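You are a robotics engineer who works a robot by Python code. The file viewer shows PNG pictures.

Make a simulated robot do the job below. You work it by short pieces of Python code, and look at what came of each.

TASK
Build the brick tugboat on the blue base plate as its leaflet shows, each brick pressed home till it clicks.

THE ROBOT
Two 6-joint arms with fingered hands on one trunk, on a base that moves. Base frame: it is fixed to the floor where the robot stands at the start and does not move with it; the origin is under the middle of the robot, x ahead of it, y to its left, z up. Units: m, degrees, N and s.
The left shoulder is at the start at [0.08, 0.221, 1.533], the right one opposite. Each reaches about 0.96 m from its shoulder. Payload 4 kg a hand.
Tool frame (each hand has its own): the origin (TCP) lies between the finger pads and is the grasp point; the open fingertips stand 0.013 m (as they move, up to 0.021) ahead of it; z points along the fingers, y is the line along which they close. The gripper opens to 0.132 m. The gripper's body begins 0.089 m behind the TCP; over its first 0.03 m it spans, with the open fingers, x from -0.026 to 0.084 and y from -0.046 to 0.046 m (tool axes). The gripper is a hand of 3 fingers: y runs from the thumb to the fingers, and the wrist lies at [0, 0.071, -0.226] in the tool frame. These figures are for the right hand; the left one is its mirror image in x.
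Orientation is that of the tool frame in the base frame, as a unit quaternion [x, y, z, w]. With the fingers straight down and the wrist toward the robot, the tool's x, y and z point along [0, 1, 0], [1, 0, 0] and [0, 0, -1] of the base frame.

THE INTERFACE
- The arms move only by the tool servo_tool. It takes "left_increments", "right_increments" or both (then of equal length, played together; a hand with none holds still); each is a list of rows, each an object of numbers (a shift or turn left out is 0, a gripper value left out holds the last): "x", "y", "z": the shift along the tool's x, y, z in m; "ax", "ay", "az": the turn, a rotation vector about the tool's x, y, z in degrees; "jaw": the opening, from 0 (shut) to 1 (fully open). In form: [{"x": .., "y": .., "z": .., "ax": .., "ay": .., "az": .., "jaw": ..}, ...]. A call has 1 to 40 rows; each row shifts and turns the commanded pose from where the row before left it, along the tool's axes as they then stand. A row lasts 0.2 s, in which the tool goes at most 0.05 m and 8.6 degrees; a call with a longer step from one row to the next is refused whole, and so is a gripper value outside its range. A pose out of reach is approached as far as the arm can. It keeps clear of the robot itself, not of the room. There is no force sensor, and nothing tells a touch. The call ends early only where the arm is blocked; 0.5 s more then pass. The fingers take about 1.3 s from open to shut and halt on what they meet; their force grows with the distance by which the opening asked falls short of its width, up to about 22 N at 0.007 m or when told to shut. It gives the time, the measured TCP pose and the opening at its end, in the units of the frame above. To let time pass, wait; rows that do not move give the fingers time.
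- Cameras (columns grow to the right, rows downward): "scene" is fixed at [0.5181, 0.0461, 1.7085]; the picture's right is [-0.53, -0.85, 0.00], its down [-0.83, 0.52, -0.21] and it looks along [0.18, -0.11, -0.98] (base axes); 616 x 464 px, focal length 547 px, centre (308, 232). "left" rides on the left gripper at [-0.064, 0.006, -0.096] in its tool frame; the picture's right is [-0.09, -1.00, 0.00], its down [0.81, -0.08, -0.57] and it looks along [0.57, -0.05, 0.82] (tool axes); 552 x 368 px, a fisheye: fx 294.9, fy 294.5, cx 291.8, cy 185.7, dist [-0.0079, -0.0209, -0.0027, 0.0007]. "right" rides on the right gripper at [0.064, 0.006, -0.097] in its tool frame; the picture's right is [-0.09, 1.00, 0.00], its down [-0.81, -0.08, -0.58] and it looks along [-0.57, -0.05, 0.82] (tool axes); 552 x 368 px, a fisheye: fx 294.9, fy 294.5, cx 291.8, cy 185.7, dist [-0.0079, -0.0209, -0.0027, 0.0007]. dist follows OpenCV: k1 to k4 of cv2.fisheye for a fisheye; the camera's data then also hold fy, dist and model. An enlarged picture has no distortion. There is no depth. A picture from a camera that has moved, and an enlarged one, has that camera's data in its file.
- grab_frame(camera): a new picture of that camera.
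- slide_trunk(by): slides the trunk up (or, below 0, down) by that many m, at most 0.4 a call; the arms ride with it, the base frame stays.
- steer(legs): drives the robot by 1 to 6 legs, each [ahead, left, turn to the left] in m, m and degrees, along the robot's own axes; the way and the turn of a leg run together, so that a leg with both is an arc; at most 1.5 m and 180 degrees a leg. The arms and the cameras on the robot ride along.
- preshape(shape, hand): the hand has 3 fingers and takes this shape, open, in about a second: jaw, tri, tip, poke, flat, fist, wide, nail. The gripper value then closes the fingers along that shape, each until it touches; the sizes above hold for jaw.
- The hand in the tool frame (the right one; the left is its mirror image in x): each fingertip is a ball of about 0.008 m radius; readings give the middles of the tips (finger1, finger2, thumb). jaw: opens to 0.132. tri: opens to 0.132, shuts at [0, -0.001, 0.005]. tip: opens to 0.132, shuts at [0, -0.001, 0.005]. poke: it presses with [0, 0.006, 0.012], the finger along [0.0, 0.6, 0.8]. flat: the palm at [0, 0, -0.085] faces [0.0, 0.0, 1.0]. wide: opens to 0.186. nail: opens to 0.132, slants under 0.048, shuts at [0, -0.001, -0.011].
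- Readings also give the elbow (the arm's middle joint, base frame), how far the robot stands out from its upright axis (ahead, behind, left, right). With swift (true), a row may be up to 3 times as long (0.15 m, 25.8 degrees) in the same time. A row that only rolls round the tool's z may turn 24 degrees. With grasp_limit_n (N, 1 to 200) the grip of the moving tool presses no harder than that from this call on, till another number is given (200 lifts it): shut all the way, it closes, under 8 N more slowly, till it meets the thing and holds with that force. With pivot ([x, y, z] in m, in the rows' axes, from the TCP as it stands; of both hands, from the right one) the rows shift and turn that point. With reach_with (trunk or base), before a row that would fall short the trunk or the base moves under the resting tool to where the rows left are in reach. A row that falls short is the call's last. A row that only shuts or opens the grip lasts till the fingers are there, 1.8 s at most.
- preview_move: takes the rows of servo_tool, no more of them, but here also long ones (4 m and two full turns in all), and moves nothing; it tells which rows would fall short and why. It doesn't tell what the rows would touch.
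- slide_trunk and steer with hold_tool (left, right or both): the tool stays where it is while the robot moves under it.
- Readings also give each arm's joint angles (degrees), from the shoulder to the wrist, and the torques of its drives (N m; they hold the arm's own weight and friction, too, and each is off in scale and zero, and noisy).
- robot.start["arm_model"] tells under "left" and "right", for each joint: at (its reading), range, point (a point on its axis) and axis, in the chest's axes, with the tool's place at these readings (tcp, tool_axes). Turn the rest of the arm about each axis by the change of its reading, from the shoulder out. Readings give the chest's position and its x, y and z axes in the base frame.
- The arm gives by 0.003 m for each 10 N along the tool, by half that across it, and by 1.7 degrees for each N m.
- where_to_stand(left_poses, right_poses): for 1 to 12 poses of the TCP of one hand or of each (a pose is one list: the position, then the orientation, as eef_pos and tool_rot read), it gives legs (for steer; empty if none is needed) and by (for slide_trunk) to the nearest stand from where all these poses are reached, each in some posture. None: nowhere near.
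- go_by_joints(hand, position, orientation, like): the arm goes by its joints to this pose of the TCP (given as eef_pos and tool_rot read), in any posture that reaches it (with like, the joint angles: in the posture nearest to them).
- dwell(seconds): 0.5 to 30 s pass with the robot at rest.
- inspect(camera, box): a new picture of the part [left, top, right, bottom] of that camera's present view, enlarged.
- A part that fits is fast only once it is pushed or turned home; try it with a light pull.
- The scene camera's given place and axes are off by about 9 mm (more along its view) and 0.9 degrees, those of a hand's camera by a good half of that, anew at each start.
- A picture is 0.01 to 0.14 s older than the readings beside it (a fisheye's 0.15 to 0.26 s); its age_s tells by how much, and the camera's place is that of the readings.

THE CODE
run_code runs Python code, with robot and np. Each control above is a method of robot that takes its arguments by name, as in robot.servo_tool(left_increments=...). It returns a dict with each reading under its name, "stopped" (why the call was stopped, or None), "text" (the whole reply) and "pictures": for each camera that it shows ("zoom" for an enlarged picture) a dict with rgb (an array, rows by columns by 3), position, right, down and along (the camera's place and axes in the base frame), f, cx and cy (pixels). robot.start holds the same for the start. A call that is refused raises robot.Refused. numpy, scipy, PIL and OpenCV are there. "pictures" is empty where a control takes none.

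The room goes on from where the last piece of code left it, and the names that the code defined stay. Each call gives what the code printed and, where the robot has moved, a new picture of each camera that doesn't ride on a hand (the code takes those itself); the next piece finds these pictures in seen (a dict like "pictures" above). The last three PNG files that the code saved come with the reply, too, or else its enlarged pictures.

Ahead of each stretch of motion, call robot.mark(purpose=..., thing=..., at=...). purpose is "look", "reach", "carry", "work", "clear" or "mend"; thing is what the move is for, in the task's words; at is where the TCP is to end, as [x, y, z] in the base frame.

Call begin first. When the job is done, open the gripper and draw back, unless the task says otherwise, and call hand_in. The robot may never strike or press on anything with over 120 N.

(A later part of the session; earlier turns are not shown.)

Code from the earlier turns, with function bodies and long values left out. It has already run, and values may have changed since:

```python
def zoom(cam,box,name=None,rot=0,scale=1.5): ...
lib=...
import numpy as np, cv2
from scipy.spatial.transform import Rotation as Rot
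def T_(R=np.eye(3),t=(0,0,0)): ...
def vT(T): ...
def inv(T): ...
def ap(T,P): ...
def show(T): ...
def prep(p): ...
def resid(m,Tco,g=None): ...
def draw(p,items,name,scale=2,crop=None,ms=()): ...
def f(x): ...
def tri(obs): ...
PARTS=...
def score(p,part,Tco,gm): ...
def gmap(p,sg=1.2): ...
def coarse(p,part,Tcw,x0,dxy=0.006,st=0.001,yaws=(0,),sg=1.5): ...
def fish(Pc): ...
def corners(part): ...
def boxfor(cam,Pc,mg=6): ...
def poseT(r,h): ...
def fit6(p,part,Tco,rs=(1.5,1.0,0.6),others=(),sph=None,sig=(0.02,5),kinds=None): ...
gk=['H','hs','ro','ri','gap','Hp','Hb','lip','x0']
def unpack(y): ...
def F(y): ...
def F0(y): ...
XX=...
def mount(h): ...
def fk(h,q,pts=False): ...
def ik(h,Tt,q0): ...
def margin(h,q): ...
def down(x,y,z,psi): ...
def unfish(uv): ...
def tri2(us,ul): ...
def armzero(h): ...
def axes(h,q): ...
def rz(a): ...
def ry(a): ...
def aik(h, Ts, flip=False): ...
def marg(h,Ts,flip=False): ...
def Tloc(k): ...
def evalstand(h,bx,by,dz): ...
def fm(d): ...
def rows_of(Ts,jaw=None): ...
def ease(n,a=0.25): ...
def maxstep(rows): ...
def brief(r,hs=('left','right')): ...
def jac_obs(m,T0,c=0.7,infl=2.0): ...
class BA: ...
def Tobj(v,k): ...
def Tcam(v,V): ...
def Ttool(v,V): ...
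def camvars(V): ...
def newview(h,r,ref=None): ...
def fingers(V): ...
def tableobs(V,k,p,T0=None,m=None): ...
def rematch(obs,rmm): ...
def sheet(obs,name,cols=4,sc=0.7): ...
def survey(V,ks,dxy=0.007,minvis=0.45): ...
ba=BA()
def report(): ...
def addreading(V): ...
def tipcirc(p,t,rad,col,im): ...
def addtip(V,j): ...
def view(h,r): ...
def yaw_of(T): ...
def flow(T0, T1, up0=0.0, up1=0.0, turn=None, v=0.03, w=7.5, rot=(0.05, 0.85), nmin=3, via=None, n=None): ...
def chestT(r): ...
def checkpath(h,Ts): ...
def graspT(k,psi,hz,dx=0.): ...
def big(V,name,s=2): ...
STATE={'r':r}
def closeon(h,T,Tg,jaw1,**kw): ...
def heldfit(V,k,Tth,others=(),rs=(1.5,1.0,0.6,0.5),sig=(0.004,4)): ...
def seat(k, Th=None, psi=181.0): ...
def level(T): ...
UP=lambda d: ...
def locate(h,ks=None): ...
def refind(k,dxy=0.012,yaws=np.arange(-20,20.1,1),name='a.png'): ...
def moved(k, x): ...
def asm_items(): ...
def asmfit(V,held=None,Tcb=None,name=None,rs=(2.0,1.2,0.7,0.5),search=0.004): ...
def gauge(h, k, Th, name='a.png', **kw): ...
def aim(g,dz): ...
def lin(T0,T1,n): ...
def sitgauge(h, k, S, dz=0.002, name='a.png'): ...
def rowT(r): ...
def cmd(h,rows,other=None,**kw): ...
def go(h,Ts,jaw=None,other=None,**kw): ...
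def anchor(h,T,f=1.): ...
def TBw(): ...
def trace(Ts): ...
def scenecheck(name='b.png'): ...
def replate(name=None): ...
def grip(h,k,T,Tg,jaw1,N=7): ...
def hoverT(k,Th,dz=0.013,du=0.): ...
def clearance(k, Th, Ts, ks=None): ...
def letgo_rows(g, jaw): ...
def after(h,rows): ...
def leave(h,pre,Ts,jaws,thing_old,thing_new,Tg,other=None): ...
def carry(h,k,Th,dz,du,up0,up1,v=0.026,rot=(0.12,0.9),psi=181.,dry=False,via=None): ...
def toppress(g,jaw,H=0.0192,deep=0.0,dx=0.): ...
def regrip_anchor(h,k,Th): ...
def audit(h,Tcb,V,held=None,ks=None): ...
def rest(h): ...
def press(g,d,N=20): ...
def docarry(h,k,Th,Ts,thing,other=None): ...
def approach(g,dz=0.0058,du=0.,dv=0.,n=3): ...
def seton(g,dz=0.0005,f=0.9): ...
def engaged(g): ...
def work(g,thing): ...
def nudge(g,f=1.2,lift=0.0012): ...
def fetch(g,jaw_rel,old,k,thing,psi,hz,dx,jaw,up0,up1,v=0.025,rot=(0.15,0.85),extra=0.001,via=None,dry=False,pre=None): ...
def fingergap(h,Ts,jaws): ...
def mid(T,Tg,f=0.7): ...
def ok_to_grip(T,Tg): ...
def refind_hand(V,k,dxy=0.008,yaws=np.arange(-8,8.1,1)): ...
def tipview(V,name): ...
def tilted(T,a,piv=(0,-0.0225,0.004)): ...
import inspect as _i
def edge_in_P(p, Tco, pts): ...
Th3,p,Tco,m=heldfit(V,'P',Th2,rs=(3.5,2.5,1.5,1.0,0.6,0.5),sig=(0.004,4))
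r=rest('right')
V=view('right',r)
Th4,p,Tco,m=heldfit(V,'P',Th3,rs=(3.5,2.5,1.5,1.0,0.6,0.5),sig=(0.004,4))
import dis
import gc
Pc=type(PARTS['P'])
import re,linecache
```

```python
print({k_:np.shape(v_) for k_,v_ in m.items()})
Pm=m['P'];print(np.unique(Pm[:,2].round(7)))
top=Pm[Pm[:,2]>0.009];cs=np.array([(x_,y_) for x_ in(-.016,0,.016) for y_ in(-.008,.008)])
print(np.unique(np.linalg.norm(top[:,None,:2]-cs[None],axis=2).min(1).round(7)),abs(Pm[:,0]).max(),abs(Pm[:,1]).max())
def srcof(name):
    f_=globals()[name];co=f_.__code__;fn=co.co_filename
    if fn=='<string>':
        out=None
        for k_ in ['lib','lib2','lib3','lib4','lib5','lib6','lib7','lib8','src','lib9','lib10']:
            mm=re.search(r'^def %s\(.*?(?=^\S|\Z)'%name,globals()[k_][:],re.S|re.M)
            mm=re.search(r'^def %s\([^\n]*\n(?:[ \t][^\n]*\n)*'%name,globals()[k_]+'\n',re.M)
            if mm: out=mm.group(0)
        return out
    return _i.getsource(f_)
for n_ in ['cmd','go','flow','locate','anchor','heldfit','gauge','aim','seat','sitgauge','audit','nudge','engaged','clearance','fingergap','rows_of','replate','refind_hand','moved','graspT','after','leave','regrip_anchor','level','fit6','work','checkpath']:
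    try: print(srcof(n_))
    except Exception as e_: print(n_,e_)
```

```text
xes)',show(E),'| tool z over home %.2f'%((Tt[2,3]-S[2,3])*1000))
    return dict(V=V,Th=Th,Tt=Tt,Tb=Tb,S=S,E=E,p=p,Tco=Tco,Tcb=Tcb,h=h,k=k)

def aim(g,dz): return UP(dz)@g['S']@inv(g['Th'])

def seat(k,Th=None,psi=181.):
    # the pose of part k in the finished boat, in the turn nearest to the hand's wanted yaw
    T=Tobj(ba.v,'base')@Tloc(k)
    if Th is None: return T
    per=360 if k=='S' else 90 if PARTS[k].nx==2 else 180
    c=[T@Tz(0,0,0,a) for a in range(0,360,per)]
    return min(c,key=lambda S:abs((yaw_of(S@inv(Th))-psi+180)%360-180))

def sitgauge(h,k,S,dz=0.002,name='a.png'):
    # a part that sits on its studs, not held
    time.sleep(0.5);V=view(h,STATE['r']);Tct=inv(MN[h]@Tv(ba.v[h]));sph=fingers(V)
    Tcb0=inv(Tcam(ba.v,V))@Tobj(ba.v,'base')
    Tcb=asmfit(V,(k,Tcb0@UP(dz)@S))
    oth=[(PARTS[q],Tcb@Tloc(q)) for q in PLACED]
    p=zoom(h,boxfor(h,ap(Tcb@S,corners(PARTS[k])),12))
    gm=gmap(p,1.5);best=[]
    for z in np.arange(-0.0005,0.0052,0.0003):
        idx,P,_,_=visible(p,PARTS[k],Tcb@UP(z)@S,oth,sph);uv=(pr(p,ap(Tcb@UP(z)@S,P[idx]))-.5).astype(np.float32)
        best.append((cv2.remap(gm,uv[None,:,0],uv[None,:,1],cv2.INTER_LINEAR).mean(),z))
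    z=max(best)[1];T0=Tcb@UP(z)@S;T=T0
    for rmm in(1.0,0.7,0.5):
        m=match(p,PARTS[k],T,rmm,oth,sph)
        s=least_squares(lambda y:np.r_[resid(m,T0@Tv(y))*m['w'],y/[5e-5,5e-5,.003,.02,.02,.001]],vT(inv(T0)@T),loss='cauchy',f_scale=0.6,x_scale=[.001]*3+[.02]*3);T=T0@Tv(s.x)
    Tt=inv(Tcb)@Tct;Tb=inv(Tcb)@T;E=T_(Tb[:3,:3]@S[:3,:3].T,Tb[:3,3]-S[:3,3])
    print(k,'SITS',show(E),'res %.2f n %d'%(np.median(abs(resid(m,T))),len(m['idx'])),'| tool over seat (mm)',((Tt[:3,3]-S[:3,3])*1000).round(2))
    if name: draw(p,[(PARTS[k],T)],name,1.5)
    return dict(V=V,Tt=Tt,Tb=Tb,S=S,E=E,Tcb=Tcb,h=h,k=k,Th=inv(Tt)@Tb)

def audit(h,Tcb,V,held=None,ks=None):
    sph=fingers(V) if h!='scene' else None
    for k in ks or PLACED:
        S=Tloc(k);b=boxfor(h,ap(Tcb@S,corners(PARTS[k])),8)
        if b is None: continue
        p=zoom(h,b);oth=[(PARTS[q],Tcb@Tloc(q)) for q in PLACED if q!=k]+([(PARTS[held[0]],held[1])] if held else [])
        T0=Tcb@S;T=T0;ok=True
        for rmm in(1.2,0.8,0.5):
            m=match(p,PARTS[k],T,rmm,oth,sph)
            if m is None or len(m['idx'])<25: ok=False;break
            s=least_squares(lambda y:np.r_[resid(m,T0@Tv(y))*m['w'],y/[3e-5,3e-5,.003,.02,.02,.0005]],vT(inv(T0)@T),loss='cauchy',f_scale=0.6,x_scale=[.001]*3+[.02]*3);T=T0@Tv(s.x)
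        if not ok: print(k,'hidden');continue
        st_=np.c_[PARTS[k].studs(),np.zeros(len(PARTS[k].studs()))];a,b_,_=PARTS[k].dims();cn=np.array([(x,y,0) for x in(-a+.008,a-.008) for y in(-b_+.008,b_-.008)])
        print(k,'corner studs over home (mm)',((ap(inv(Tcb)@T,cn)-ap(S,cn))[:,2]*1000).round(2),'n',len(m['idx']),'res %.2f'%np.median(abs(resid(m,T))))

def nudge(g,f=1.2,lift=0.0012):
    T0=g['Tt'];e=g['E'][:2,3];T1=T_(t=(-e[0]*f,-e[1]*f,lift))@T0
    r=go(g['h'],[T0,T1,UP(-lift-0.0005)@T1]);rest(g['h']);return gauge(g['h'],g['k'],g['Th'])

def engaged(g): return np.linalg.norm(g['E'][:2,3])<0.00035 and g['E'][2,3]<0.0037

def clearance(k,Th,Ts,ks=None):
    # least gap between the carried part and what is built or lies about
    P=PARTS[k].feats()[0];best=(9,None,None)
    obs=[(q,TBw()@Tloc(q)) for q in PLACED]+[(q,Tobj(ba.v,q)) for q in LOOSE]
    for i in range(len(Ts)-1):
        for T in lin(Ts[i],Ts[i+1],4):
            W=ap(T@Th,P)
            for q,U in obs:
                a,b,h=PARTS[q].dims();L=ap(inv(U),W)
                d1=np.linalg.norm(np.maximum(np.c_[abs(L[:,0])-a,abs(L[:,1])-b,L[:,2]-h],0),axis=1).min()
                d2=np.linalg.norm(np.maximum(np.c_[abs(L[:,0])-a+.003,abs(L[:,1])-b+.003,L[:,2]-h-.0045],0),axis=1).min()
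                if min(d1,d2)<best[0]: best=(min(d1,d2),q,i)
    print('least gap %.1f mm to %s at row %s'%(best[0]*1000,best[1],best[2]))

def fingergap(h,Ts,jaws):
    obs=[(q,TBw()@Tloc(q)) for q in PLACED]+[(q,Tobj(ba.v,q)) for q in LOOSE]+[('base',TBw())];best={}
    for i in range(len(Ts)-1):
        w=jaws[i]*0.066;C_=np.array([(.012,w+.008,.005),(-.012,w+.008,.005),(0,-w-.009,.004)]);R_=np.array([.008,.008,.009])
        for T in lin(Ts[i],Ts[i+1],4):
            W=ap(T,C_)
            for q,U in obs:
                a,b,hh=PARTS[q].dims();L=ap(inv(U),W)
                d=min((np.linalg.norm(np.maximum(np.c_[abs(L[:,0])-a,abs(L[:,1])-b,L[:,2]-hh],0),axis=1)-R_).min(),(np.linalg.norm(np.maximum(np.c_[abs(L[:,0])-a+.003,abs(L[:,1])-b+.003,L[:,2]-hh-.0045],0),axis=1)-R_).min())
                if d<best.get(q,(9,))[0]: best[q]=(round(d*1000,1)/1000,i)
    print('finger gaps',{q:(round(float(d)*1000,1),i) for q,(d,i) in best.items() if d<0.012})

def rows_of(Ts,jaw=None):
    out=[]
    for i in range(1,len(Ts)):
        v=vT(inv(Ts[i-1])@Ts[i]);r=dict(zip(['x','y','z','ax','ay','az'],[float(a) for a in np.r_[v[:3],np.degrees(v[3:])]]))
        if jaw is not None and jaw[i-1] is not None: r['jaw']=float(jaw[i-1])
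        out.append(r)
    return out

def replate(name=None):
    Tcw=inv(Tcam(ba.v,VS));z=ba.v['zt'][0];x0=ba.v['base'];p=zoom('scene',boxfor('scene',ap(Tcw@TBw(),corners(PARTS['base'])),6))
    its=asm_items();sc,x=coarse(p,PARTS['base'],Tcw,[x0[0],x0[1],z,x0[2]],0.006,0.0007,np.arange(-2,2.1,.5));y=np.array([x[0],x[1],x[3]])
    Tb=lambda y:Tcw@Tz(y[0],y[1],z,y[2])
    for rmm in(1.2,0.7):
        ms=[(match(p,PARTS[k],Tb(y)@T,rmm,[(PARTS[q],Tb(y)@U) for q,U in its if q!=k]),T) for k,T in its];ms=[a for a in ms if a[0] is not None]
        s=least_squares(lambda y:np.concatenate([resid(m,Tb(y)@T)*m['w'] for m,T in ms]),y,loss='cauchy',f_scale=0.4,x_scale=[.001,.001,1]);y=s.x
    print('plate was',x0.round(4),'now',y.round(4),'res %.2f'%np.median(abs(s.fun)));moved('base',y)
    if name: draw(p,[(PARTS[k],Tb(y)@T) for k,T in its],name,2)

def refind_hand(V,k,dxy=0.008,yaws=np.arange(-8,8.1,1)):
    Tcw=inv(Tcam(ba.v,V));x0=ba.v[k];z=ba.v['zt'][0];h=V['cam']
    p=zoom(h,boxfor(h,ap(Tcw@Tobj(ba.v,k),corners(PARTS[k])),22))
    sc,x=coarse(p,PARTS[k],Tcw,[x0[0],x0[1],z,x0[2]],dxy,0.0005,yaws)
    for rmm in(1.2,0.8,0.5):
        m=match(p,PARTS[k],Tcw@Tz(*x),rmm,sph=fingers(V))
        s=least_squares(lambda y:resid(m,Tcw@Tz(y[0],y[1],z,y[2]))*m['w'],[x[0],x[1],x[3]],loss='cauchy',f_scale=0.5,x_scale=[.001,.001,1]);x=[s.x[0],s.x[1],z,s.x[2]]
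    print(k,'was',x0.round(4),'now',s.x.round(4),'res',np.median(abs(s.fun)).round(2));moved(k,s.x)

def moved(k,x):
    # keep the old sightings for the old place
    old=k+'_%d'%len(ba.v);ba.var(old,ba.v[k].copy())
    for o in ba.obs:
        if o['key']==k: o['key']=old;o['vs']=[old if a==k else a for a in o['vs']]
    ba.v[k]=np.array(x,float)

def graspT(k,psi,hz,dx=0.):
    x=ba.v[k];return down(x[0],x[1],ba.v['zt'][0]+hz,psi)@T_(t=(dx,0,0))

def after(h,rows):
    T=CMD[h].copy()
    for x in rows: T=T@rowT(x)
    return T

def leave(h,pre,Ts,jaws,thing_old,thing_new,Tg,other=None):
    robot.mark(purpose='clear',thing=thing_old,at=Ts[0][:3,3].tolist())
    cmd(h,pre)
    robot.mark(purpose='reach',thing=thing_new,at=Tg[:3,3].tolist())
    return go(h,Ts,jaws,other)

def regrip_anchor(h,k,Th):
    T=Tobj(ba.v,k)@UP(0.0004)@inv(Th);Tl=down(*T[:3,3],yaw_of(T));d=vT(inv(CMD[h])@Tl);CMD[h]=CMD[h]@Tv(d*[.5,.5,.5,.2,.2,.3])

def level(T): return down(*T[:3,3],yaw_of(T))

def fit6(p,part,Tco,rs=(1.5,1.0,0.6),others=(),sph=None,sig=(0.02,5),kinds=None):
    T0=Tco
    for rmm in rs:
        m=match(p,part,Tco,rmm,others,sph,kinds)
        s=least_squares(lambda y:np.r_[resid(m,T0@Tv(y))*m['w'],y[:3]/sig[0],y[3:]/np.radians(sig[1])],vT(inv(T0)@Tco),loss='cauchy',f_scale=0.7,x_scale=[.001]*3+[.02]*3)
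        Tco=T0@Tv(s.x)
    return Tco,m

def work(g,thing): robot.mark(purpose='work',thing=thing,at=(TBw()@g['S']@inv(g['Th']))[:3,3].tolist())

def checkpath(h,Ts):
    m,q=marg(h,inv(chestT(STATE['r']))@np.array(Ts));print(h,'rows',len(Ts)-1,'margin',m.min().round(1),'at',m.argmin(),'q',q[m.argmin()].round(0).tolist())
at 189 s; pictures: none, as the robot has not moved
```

```python
Pm=m['P'];print(np.unique(Pm[:,2].round(7)))
top=Pm[Pm[:,2]>0.009];cs=np.array([(x_,y_) for x_ in(-.016,0,.016) for y_ in(-.008,.008)])
print(np.unique(np.linalg.norm(top[:,None,:2]-cs[None],axis=2).min(1).round(7)),abs(Pm[:,0]).max(),abs(Pm[:,1]).max())
print(lib[lib.find('class Part'):][:700])
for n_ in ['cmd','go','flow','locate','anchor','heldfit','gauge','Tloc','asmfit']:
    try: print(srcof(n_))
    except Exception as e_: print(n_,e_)
```

```text
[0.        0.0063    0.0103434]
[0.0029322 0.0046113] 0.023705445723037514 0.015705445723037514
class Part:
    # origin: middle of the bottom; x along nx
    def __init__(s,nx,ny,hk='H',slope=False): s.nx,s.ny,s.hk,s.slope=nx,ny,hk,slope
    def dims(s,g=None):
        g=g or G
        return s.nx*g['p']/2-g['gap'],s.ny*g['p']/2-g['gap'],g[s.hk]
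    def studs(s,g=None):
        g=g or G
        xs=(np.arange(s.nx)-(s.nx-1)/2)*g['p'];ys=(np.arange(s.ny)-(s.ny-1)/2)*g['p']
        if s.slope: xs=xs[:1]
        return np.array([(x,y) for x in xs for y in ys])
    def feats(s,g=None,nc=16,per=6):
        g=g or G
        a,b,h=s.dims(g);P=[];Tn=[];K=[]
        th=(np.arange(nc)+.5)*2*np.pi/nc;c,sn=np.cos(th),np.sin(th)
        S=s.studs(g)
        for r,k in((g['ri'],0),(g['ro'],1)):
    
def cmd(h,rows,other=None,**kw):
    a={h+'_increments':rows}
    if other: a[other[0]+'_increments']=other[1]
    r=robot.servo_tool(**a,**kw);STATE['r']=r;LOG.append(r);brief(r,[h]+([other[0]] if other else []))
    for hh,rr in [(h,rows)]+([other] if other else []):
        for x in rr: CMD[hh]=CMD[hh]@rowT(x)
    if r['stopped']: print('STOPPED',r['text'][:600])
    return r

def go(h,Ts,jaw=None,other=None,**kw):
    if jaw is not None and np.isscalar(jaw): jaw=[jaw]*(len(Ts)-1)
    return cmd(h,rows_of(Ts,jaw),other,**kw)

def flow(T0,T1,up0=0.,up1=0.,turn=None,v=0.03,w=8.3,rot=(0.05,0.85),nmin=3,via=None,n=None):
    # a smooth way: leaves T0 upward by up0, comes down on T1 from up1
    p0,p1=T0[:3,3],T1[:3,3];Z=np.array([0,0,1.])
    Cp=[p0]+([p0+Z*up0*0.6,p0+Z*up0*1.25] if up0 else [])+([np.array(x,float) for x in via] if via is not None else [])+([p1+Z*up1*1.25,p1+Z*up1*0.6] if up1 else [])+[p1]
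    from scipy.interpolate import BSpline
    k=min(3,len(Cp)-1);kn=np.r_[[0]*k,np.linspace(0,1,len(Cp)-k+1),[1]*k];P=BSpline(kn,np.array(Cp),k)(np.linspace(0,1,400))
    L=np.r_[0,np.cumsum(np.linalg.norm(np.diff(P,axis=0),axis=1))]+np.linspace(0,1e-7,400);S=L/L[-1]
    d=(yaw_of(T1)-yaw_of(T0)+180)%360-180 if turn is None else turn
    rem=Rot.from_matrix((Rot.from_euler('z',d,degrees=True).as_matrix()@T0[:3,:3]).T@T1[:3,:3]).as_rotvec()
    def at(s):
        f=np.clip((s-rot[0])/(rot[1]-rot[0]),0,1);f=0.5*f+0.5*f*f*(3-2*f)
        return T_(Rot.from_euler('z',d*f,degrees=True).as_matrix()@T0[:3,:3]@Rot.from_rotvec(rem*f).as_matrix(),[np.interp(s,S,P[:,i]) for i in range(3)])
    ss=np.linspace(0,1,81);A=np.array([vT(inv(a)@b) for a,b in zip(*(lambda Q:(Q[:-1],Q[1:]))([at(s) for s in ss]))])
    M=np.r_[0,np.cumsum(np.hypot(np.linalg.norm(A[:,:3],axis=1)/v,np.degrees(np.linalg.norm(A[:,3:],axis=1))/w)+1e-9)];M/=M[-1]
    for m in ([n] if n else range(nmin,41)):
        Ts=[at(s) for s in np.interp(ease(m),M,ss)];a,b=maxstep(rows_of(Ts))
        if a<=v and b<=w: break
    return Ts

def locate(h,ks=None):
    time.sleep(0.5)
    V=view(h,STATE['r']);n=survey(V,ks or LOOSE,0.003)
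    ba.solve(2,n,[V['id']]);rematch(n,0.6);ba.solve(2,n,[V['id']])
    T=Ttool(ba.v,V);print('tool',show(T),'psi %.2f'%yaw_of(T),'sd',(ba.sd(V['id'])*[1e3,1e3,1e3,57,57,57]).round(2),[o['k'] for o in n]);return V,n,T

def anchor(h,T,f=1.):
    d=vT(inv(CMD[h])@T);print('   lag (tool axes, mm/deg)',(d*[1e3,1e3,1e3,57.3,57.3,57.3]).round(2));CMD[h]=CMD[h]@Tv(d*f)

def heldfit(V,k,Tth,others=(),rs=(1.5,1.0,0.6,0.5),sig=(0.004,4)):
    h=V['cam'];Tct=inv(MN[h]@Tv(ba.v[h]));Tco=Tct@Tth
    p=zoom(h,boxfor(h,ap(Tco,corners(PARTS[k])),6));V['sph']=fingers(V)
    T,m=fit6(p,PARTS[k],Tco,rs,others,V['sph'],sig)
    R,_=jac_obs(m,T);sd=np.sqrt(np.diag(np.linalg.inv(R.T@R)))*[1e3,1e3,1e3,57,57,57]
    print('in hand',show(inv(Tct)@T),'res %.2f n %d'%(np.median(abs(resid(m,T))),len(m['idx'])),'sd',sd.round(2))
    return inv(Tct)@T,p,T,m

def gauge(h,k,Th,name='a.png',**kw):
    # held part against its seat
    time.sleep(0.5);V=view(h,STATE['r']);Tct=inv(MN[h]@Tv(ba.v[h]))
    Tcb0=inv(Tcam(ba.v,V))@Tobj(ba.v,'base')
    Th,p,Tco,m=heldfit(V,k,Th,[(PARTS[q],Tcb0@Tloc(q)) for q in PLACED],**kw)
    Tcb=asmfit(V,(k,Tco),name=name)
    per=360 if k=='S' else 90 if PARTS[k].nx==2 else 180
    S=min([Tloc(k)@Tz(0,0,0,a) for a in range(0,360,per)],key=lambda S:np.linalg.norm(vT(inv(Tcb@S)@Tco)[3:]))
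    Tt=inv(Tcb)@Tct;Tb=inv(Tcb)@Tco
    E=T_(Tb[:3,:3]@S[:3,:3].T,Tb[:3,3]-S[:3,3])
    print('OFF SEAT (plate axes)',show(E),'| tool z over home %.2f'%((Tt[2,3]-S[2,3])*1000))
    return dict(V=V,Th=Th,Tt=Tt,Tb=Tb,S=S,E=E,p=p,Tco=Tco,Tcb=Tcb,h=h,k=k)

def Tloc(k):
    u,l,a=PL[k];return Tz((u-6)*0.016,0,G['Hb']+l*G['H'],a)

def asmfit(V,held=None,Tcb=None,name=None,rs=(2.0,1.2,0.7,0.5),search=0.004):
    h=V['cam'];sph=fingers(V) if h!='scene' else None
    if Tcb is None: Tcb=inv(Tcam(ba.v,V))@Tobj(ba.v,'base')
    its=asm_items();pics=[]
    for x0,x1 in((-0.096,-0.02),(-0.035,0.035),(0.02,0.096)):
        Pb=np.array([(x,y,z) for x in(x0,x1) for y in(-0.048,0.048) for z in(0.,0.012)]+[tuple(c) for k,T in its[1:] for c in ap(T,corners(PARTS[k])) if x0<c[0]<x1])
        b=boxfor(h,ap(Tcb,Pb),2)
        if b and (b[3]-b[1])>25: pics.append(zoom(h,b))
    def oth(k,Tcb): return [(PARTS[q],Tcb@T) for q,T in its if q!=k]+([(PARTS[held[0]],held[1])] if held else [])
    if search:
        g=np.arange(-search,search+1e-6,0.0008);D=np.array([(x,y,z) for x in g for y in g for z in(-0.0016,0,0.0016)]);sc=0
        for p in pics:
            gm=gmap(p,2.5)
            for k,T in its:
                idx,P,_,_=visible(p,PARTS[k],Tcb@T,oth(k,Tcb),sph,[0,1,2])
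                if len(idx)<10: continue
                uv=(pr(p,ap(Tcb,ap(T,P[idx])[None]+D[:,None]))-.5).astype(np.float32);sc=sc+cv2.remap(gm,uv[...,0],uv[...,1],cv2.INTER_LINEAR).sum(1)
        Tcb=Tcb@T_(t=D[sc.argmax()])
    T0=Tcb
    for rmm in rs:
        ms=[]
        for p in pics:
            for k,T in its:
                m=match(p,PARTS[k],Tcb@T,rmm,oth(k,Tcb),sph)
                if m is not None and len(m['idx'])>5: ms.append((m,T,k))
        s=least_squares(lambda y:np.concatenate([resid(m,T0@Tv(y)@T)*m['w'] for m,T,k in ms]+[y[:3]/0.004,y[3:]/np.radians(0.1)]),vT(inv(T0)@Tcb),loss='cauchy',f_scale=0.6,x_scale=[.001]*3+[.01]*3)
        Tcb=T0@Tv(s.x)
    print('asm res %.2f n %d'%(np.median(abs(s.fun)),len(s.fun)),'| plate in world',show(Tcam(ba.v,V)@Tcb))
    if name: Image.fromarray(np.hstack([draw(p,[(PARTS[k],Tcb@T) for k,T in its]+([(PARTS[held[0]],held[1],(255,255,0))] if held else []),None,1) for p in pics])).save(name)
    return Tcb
at 189 s; pictures: none, as the robot has not moved
```

```python
G=dict(p=0.016,H=0.0192,hs=0.0040434,ro=0.0046113,ri=0.0029322,gap=0.024-0.023705445723037514,Hp=0.0063,Hb=0.0064,lip=0.007,x0=0.)
G_keep=dict(G)
best=[]
for a in (8,12,16):
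    piv=np.array([0,-0.016,0]);Tq=Th3@T_(t=piv)@T_(Rot.from_euler('x',-a,degrees=True).as_matrix())@T_(t=-piv);Tq[1,3]-=0.002
    Tq,p,Tco,m=heldfit(V,'P',Tq,rs=(3.5,2.5,1.5,1.0,0.6,0.5),sig=(0.006,8));best.append((np.median(abs(resid(m,Tco))),Tq,p,Tco))
_,Th4,p,Tco=min(best,key=lambda b:b[0]);draw(p,[(PARTS['P'],Tco)],'b.png',1.5)
print((ap(inv(Th4),np.array(r['right_fingertips']))*1000).round(1))
V2,n,T=locate('right',['Rb']);Wp=T@Th4;print(show(Wp));print((ap(Wp,np.array([(x_,y_,0) for x_ in(-.024,.024) for y_ in(-.016,.016)]))*1000).round(1))
big(V2,'a.png',2)
```

```text
in hand xyz 7.57 -1.36 11.95 mm  rpy 160.10 -0.24 1.04 res 0.29 n 213 sd [0.08 0.08 0.12 0.21 0.15 0.1 ]
in hand xyz 7.54 -1.40 12.05 mm  rpy 160.12 -0.24 1.06 res 0.30 n 212 sd [0.08 0.08 0.12 0.21 0.15 0.1 ]
in hand xyz 7.56 -1.36 11.97 mm  rpy 160.09 -0.25 1.04 res 0.25 n 212 sd [0.09 0.08 0.12 0.2  0.15 0.1 ]
[[  4.2 -22.   -0.4]
 [-19.6 -22.3  -0.9]
 [ -7.5  14.4  14.9]]
tool xyz 569.83 107.51 782.84 mm  rpy -170.02 -0.16 -81.80 psi -171.77 sd [0.74 0.74 0.74 0.1  0.1  0.1 ] ['Rb']
xyz 574.29 100.49 771.31 mm  rpy -9.93 0.26 -82.79
[[555.6 122.3 774.2]
 [586.9 126.3 768.7]
 [561.7  74.7 774. ]
 [592.9  78.7 768.4]]
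at 189 s; pictures: b.png, a.png
```

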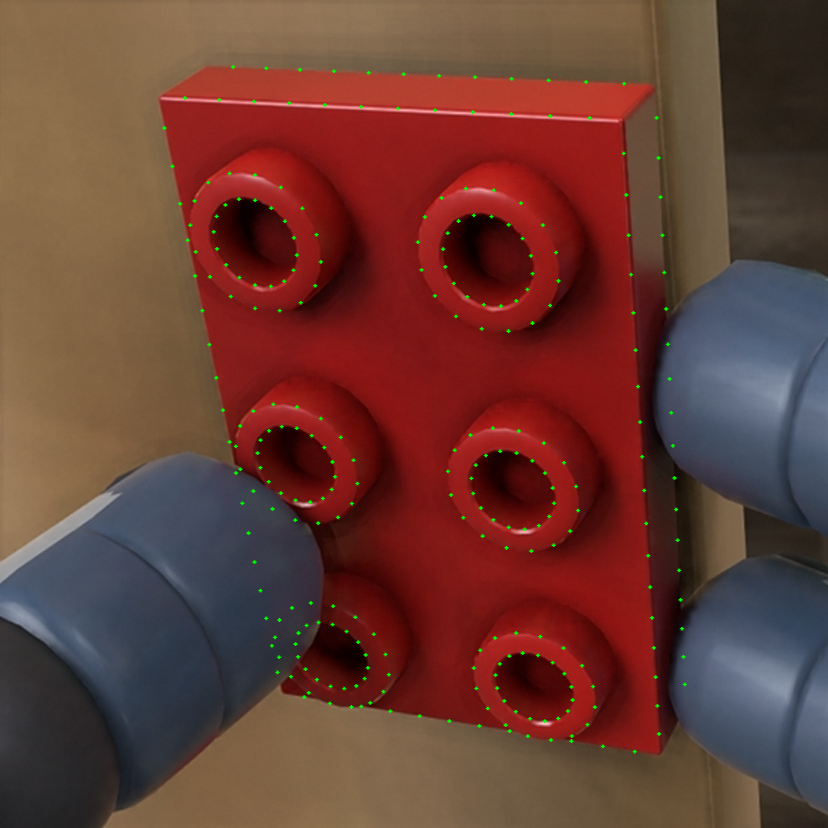

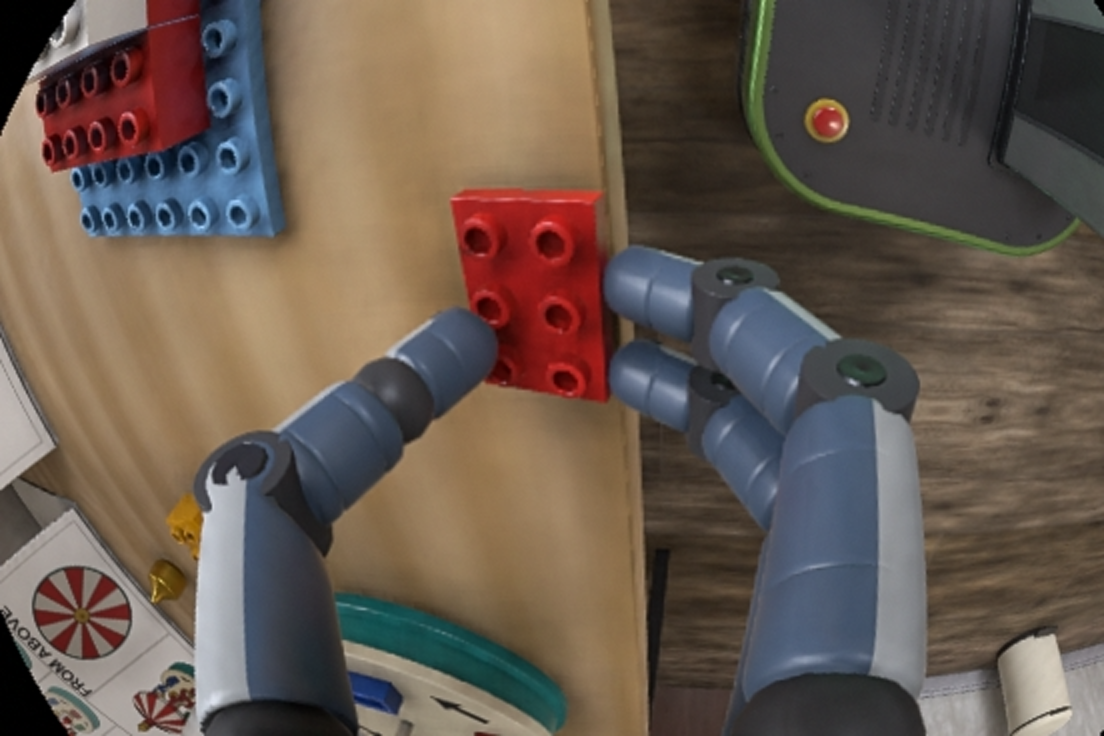

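```python
VL_=view('left',STATE['r']);Tcl=Tcam(ba.v,VL_);uv=fish(ap(inv(Tcl),Wp[:3,3][None]));print(uv,np.linalg.norm(Tcl[:3,3]-Wp[:3,3]))
u0,v0=uv[0]
if 0<u0<552 and 0<v0<368: pl=zoom('left',[int(u0-40),int(v0-40),int(u0+40),int(v0+40)],'a.png',0,1.8)
tp=tipview(V2,'b.png')
```

```text
[[53.26477813 82.51796613]] 0.5207519997756866
at 189 s; pictures: a.png, b.png
```

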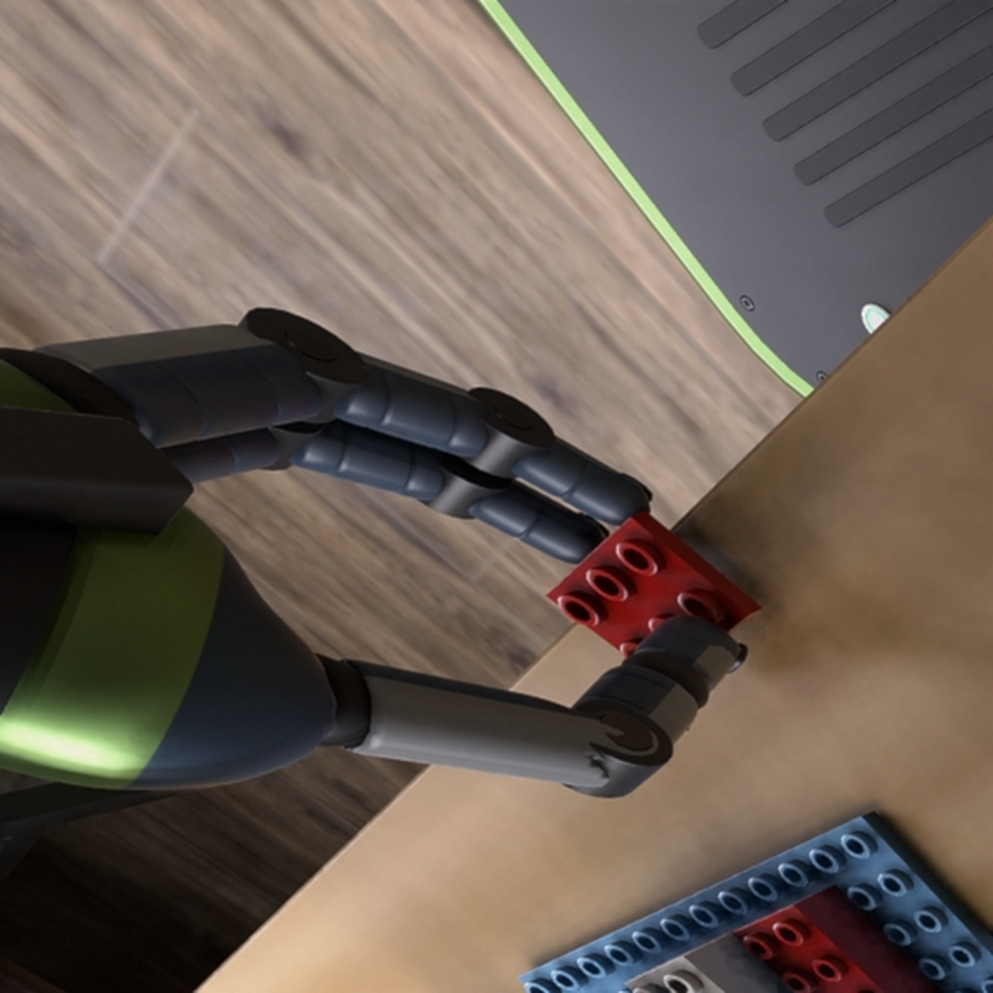

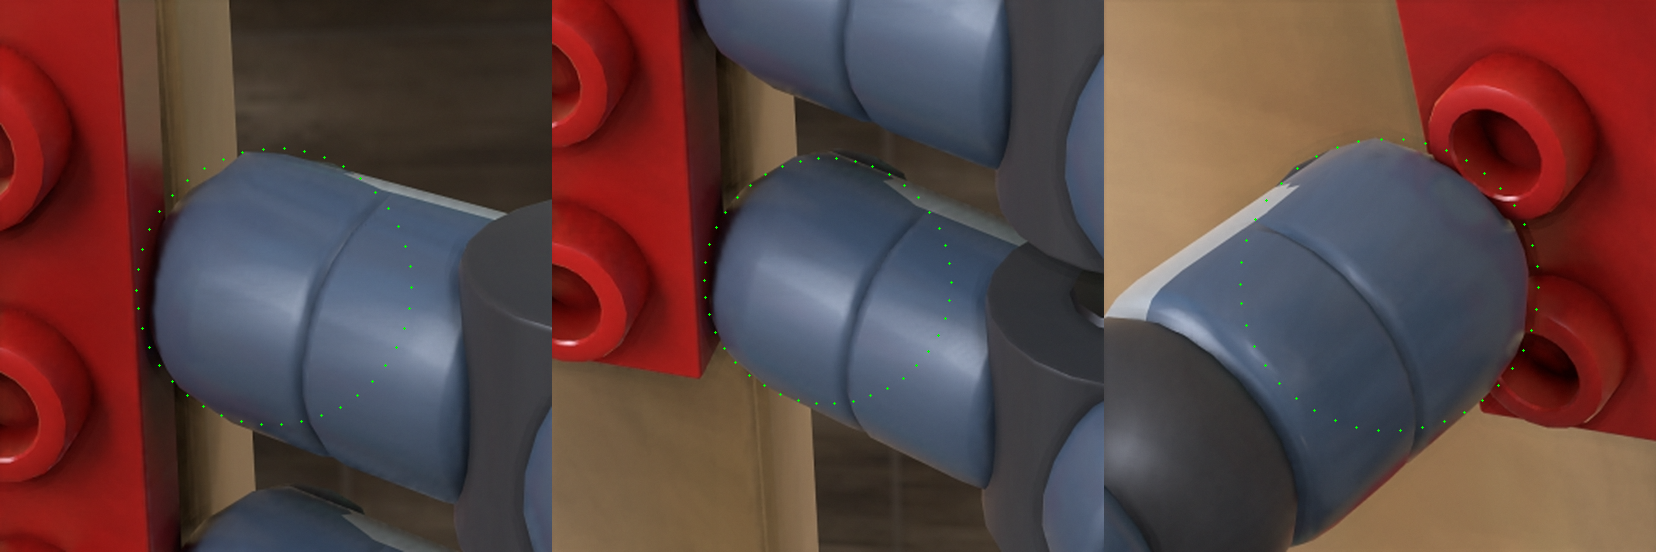

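```python
replate();anchor('right',T,0.5)
Ts_=carry('right','P',Th4,0.014,0.,0.035,0.03,v=0.024,rot=(0.1,0.85));trace(Ts_);print(show(Ts_[-1]))
print(robot.preview_move(right_increments=rows_of(Ts_))['text'][:500])
# fingertips against the boat
tp_=np.array(r['right_fingertips'])
for X in Ts_[-6:]: print((ap(inv(TBw())@X,tp_)*1000).round(0).tolist())
```

```text
plate was [ 7.00000e-01  6.00000e-04 -8.89856e+01] now [ 7.00000e-01  6.00000e-04 -8.89855e+01] res 0.20
   lag (tool axes, mm/deg) [ 0.21 -0.54  1.11 -0.03  0.21  0.27]
right rows 13 margin 28.3 at 10 q [-45.0, -10.0, 0.0, 119.0, -41.0, -64.0, -134.0]
least gap 10.0 mm to W at row 10
[[0.569, 0.108, 0.783], [0.569, 0.108, 0.79], [0.57, 0.107, 0.803], [0.578, 0.1, 0.821], [0.59, 0.087, 0.834], [0.604, 0.073, 0.846], [0.619, 0.059, 0.856], [0.633, 0.045, 0.866], [0.648, 0.03, 0.874], [0.663, 0.015, 0.883], [0.679, 0.0, 0.889], [0.693, -0.014, 0.887], [0.695, -0.016, 0.874], [0.695, -0.016, 0.868]]
xyz 694.85 -15.96 867.98 mm  rpy -160.10 -0.59 -88.09
every row is in reach
right fingertips at the last pose, as now bent (base frame): [[0.678, -0.029, 0.857], [0.678, -0.005, 0.857], [0.716, -0.016, 0.873]]
[[-18.0, -68.0, 104.0], [-42.0, -69.0, 104.0], [-31.0, -32.0, 118.0]]
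[[-4.0, -53.0, 112.0], [-27.0, -54.0, 111.0], [-16.0, -17.0, 126.0]]
[[12.0, -38.0, 118.0], [-12.0, -38.0, 118.0], [0.0, -2.0, 133.0]]
[[26.0, -24.0, 116.0], [2.0, -25.0, 116.0], [14.0, 12.0, 131.0]]
[[28.0, -22.0, 103.0], [4.0, -22.0, 103.0], [16.0, 14.0, 118.0]]
[[28.0, -22.0, 97.0], [4.0, -22.0, 96.0], [16.0, 14.0, 112.0]]
at 189 s; pictures: scene, 715_zoom.png
```

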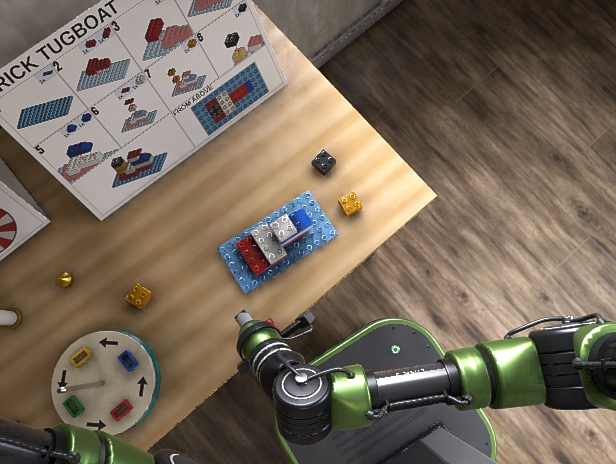

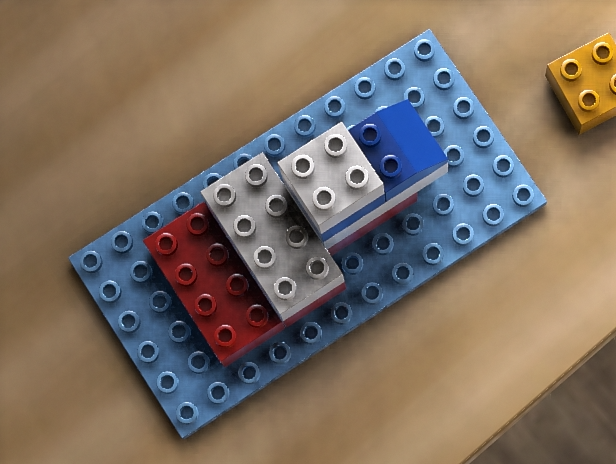

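```python
Ts_=carry('right','P',Th4,0.014,0.,0.0,0.026,v=0.022,rot=(0.2,0.85),via=[(0.600,0.100,0.790),(0.622,0.060,0.820),(0.650,0.015,0.875)]);trace(Ts_)
fingergap('right',Ts_,[0.18]*len(Ts_))
```

```text
right rows 14 margin 27.7 at 11 q [-43.0, -11.0, 0.0, 119.0, -40.0, -63.0, -136.0]
least gap 10.0 mm to W at row 11
[[0.569, 0.108, 0.783], [0.575, 0.106, 0.785], [0.585, 0.102, 0.788], [0.598, 0.093, 0.795], [0.61, 0.08, 0.806], [0.619, 0.066, 0.818], [0.627, 0.052, 0.832], [0.635, 0.04, 0.845], [0.644, 0.027, 0.859], [0.655, 0.016, 0.872], [0.667, 0.004, 0.883], [0.683, -0.008, 0.891], [0.694, -0.015, 0.885], [0.695, -0.016, 0.874], [0.695, -0.016, 0.868]]
finger gaps {'W': (5.0, 13)}
at 189 s; pictures: none, as the robot has not moved
```

```python
g=docarry('right','P',Th4,Ts_,'thin red plate') if False else None
robot.mark(purpose='carry',thing='thin red plate',at=(seat('P',Th4)@inv(Th4))[:3,3].tolist())
r=go('right',Ts_);r=rest('right');print(r['right_fingertips'],r['right_gripper_width'])
V=view('right',r);big(V,'b.png',2)
if r['right_gripper_width']>0.015:
    g=gauge('right','P',Th4,rs=(2.5,1.5,1.0,0.6,0.5));anchor('right',TBw()@g['Tt']);print((ap(inv(g['Th']),np.array(r['right_fingertips']))*1000).round(1))
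```

```text
t 192.2 stopped None chest [0.2438, 0.001, 1.3812] base [0.2448, 0.0014, -0.1]
right [0.6968, -0.0158, 0.8676] [0.709, -0.683, 0.124, -0.122] w 0.026 q [-41.5, -11.3, 0.0, 115.9, -40.4, -58.5, -134.2] tq [0.78, 4.18, -0.22, 7.56, -0.38, 0.33, -0.05]
[[0.0114, 0.0195, 0.0049], [-0.0124, 0.0195, 0.0051], [0.0004, -0.0201, 0.0028]] 0.026
in hand xyz 7.49 -1.49 12.18 mm  rpy 160.04 -0.16 1.03 res 0.32 n 212 sd [0.09 0.08 0.12 0.2  0.15 0.1 ]
asm res 0.24 n 1368 | plate in world xyz 697.86 0.45 759.86 mm  rpy -0.01 -0.02 -88.97
OFF SEAT (plate axes) xyz -0.61 2.11 14.42 mm  rpy 0.21 0.02 0.06 | tool z over home 25.27
   lag (tool axes, mm/deg) [-0.48 -1.95  0.1   0.26 -0.12 -0.03]
[[  4.3 -22.1  -0.3]
 [-19.5 -22.5  -0.7]
 [ -7.4  14.2  15.1]]
at 192 s; pictures: scene, b.png, a.png
```

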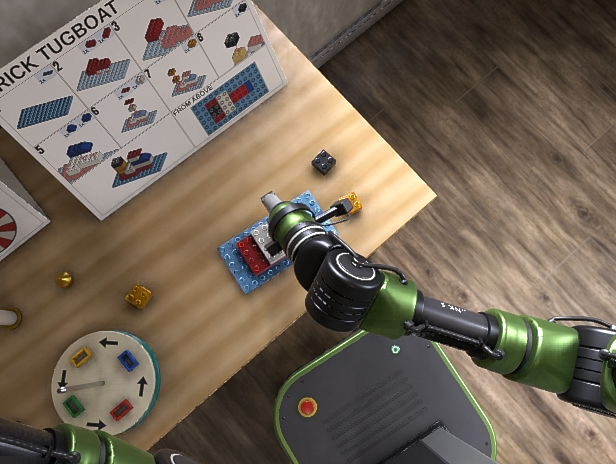

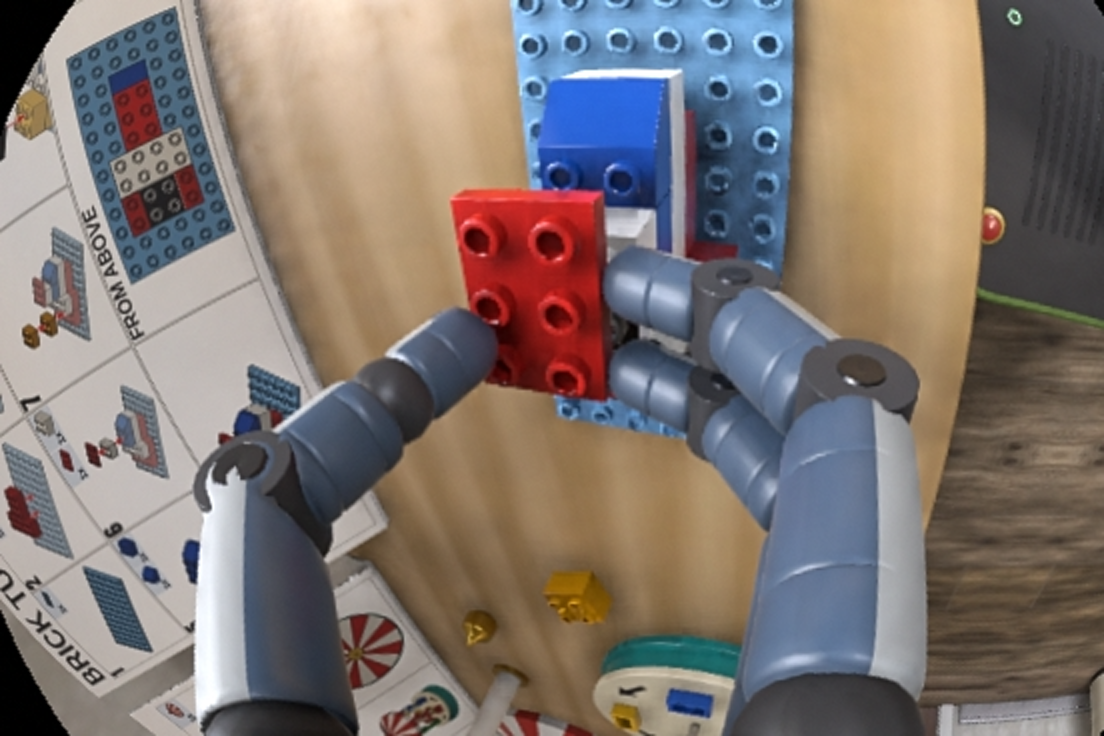

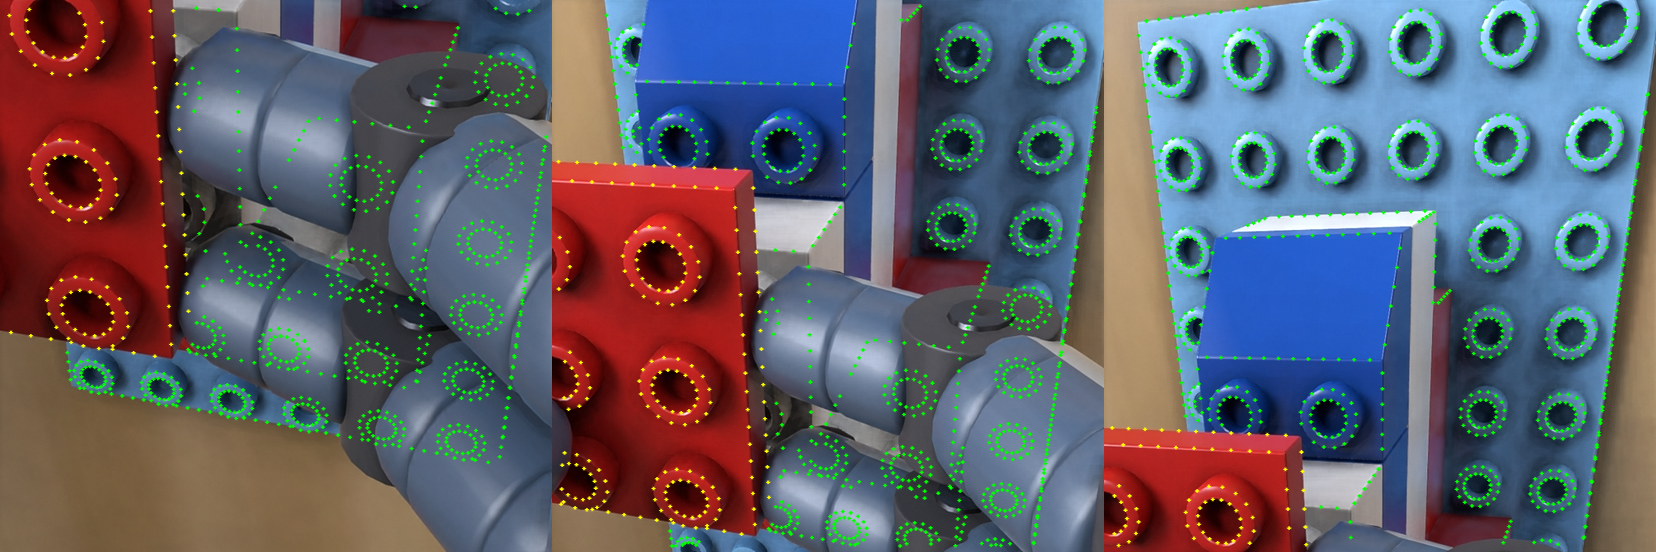

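```python
g=approach(g,0.0062);print((ap(inv(g['Th']),np.array(STATE['r']['right_fingertips']))*1000).round(1))
```

```text
t 193.6 stopped None chest [0.2437, 0.0009, 1.3812] base [0.2448, 0.0014, -0.1]
right [0.6939, -0.0171, 0.8588] [0.71, -0.684, 0.121, -0.118] w 0.026 q [-41.5, -11.5, 0.0, 114.8, -40.4, -58.0, -133.6] tq [0.61, 4.92, -0.59, 7.45, -0.42, 0.34, -0.01]
in hand xyz 7.53 -1.46 12.08 mm  rpy 159.99 -0.18 1.02 res 0.30 n 212 sd [0.09 0.08 0.12 0.21 0.15 0.11]
asm res 0.25 n 1389 | plate in world xyz 697.98 -0.13 761.26 mm  rpy 0.08 -0.09 -89.03
OFF SEAT (plate axes) xyz 0.41 -0.91 5.13 mm  rpy -0.59 -0.17 0.08 | tool z over home 15.95
   lag (tool axes, mm/deg) [ 0.32  1.1   0.8  -0.53  0.14 -0.12]
[[  4.2 -22.1  -0.4]
 [-19.6 -22.4  -0.8]
 [ -7.5  14.2  15. ]]
at 194 s; pictures: scene, a.png
```

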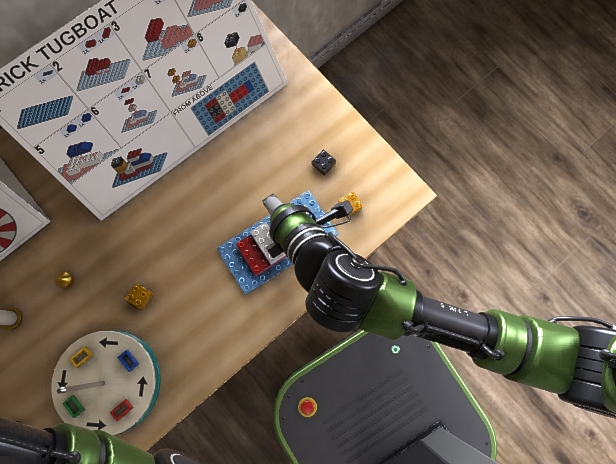

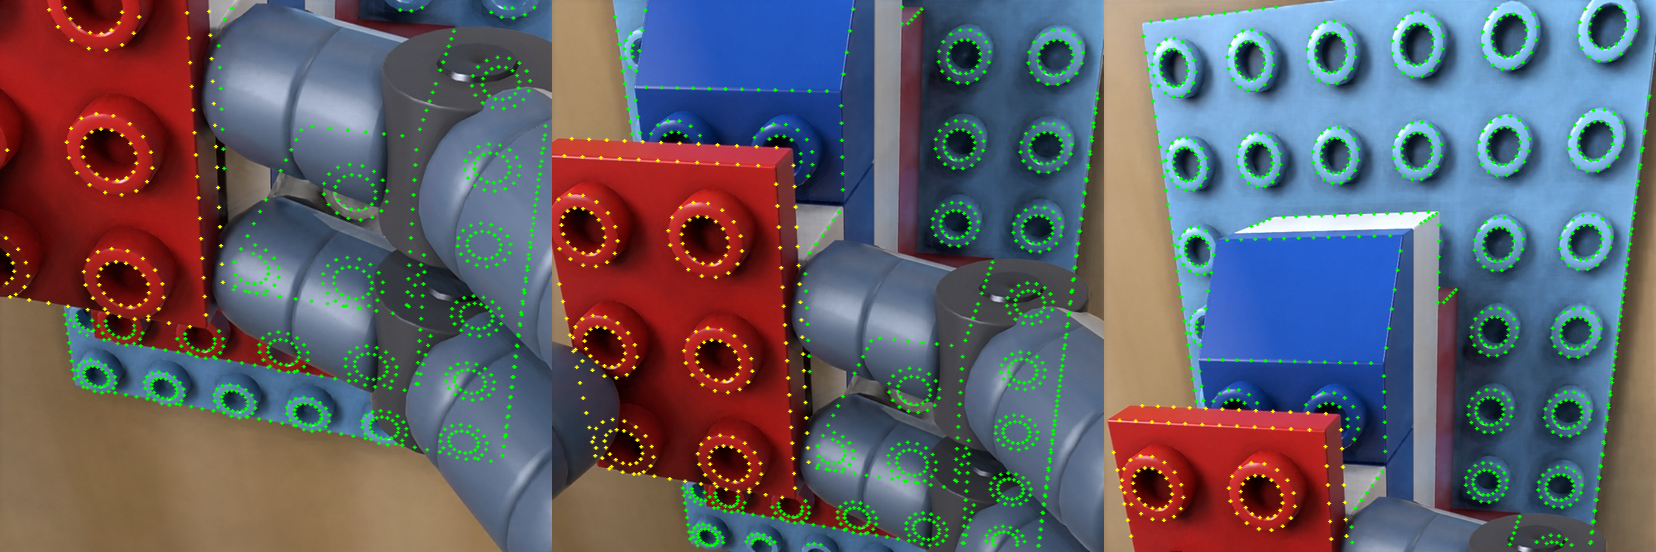

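```python
g=seton(g,0.0026,0.8);print((ap(inv(g['Th']),np.array(STATE['r']['right_fingertips']))*1000).round(1))
```

```text
t 194.8 stopped None chest [0.2438, 0.001, 1.3812] base [0.2448, 0.0014, -0.1]
right [0.6917, -0.0164, 0.8588] [0.709, -0.684, 0.125, -0.123] w 0.0261 q [-41.8, -11.9, 0.0, 114.6, -41.4, -57.4, -132.5] tq [-0.63, 4.29, 0.0, 6.6, -0.49, 0.41, 0.04]
in hand xyz 7.58 -1.61 12.29 mm  rpy 160.89 -0.14 0.99 res 0.30 n 211 sd [0.09 0.08 0.13 0.21 0.15 0.1 ]
asm res 0.28 n 1389 | plate in world xyz 696.27 0.58 759.09 mm  rpy 0.01 -0.10 -88.97
OFF SEAT (plate axes) xyz -0.02 -0.01 3.59 mm  rpy 0.98 -0.09 0.09 | tool z over home 14.50
[[  3.9 -21.4   1.2]
 [-19.6 -22.6  -0.3]
 [ -7.5  14.2  15. ]]
at 195 s; pictures: scene, a.png
```

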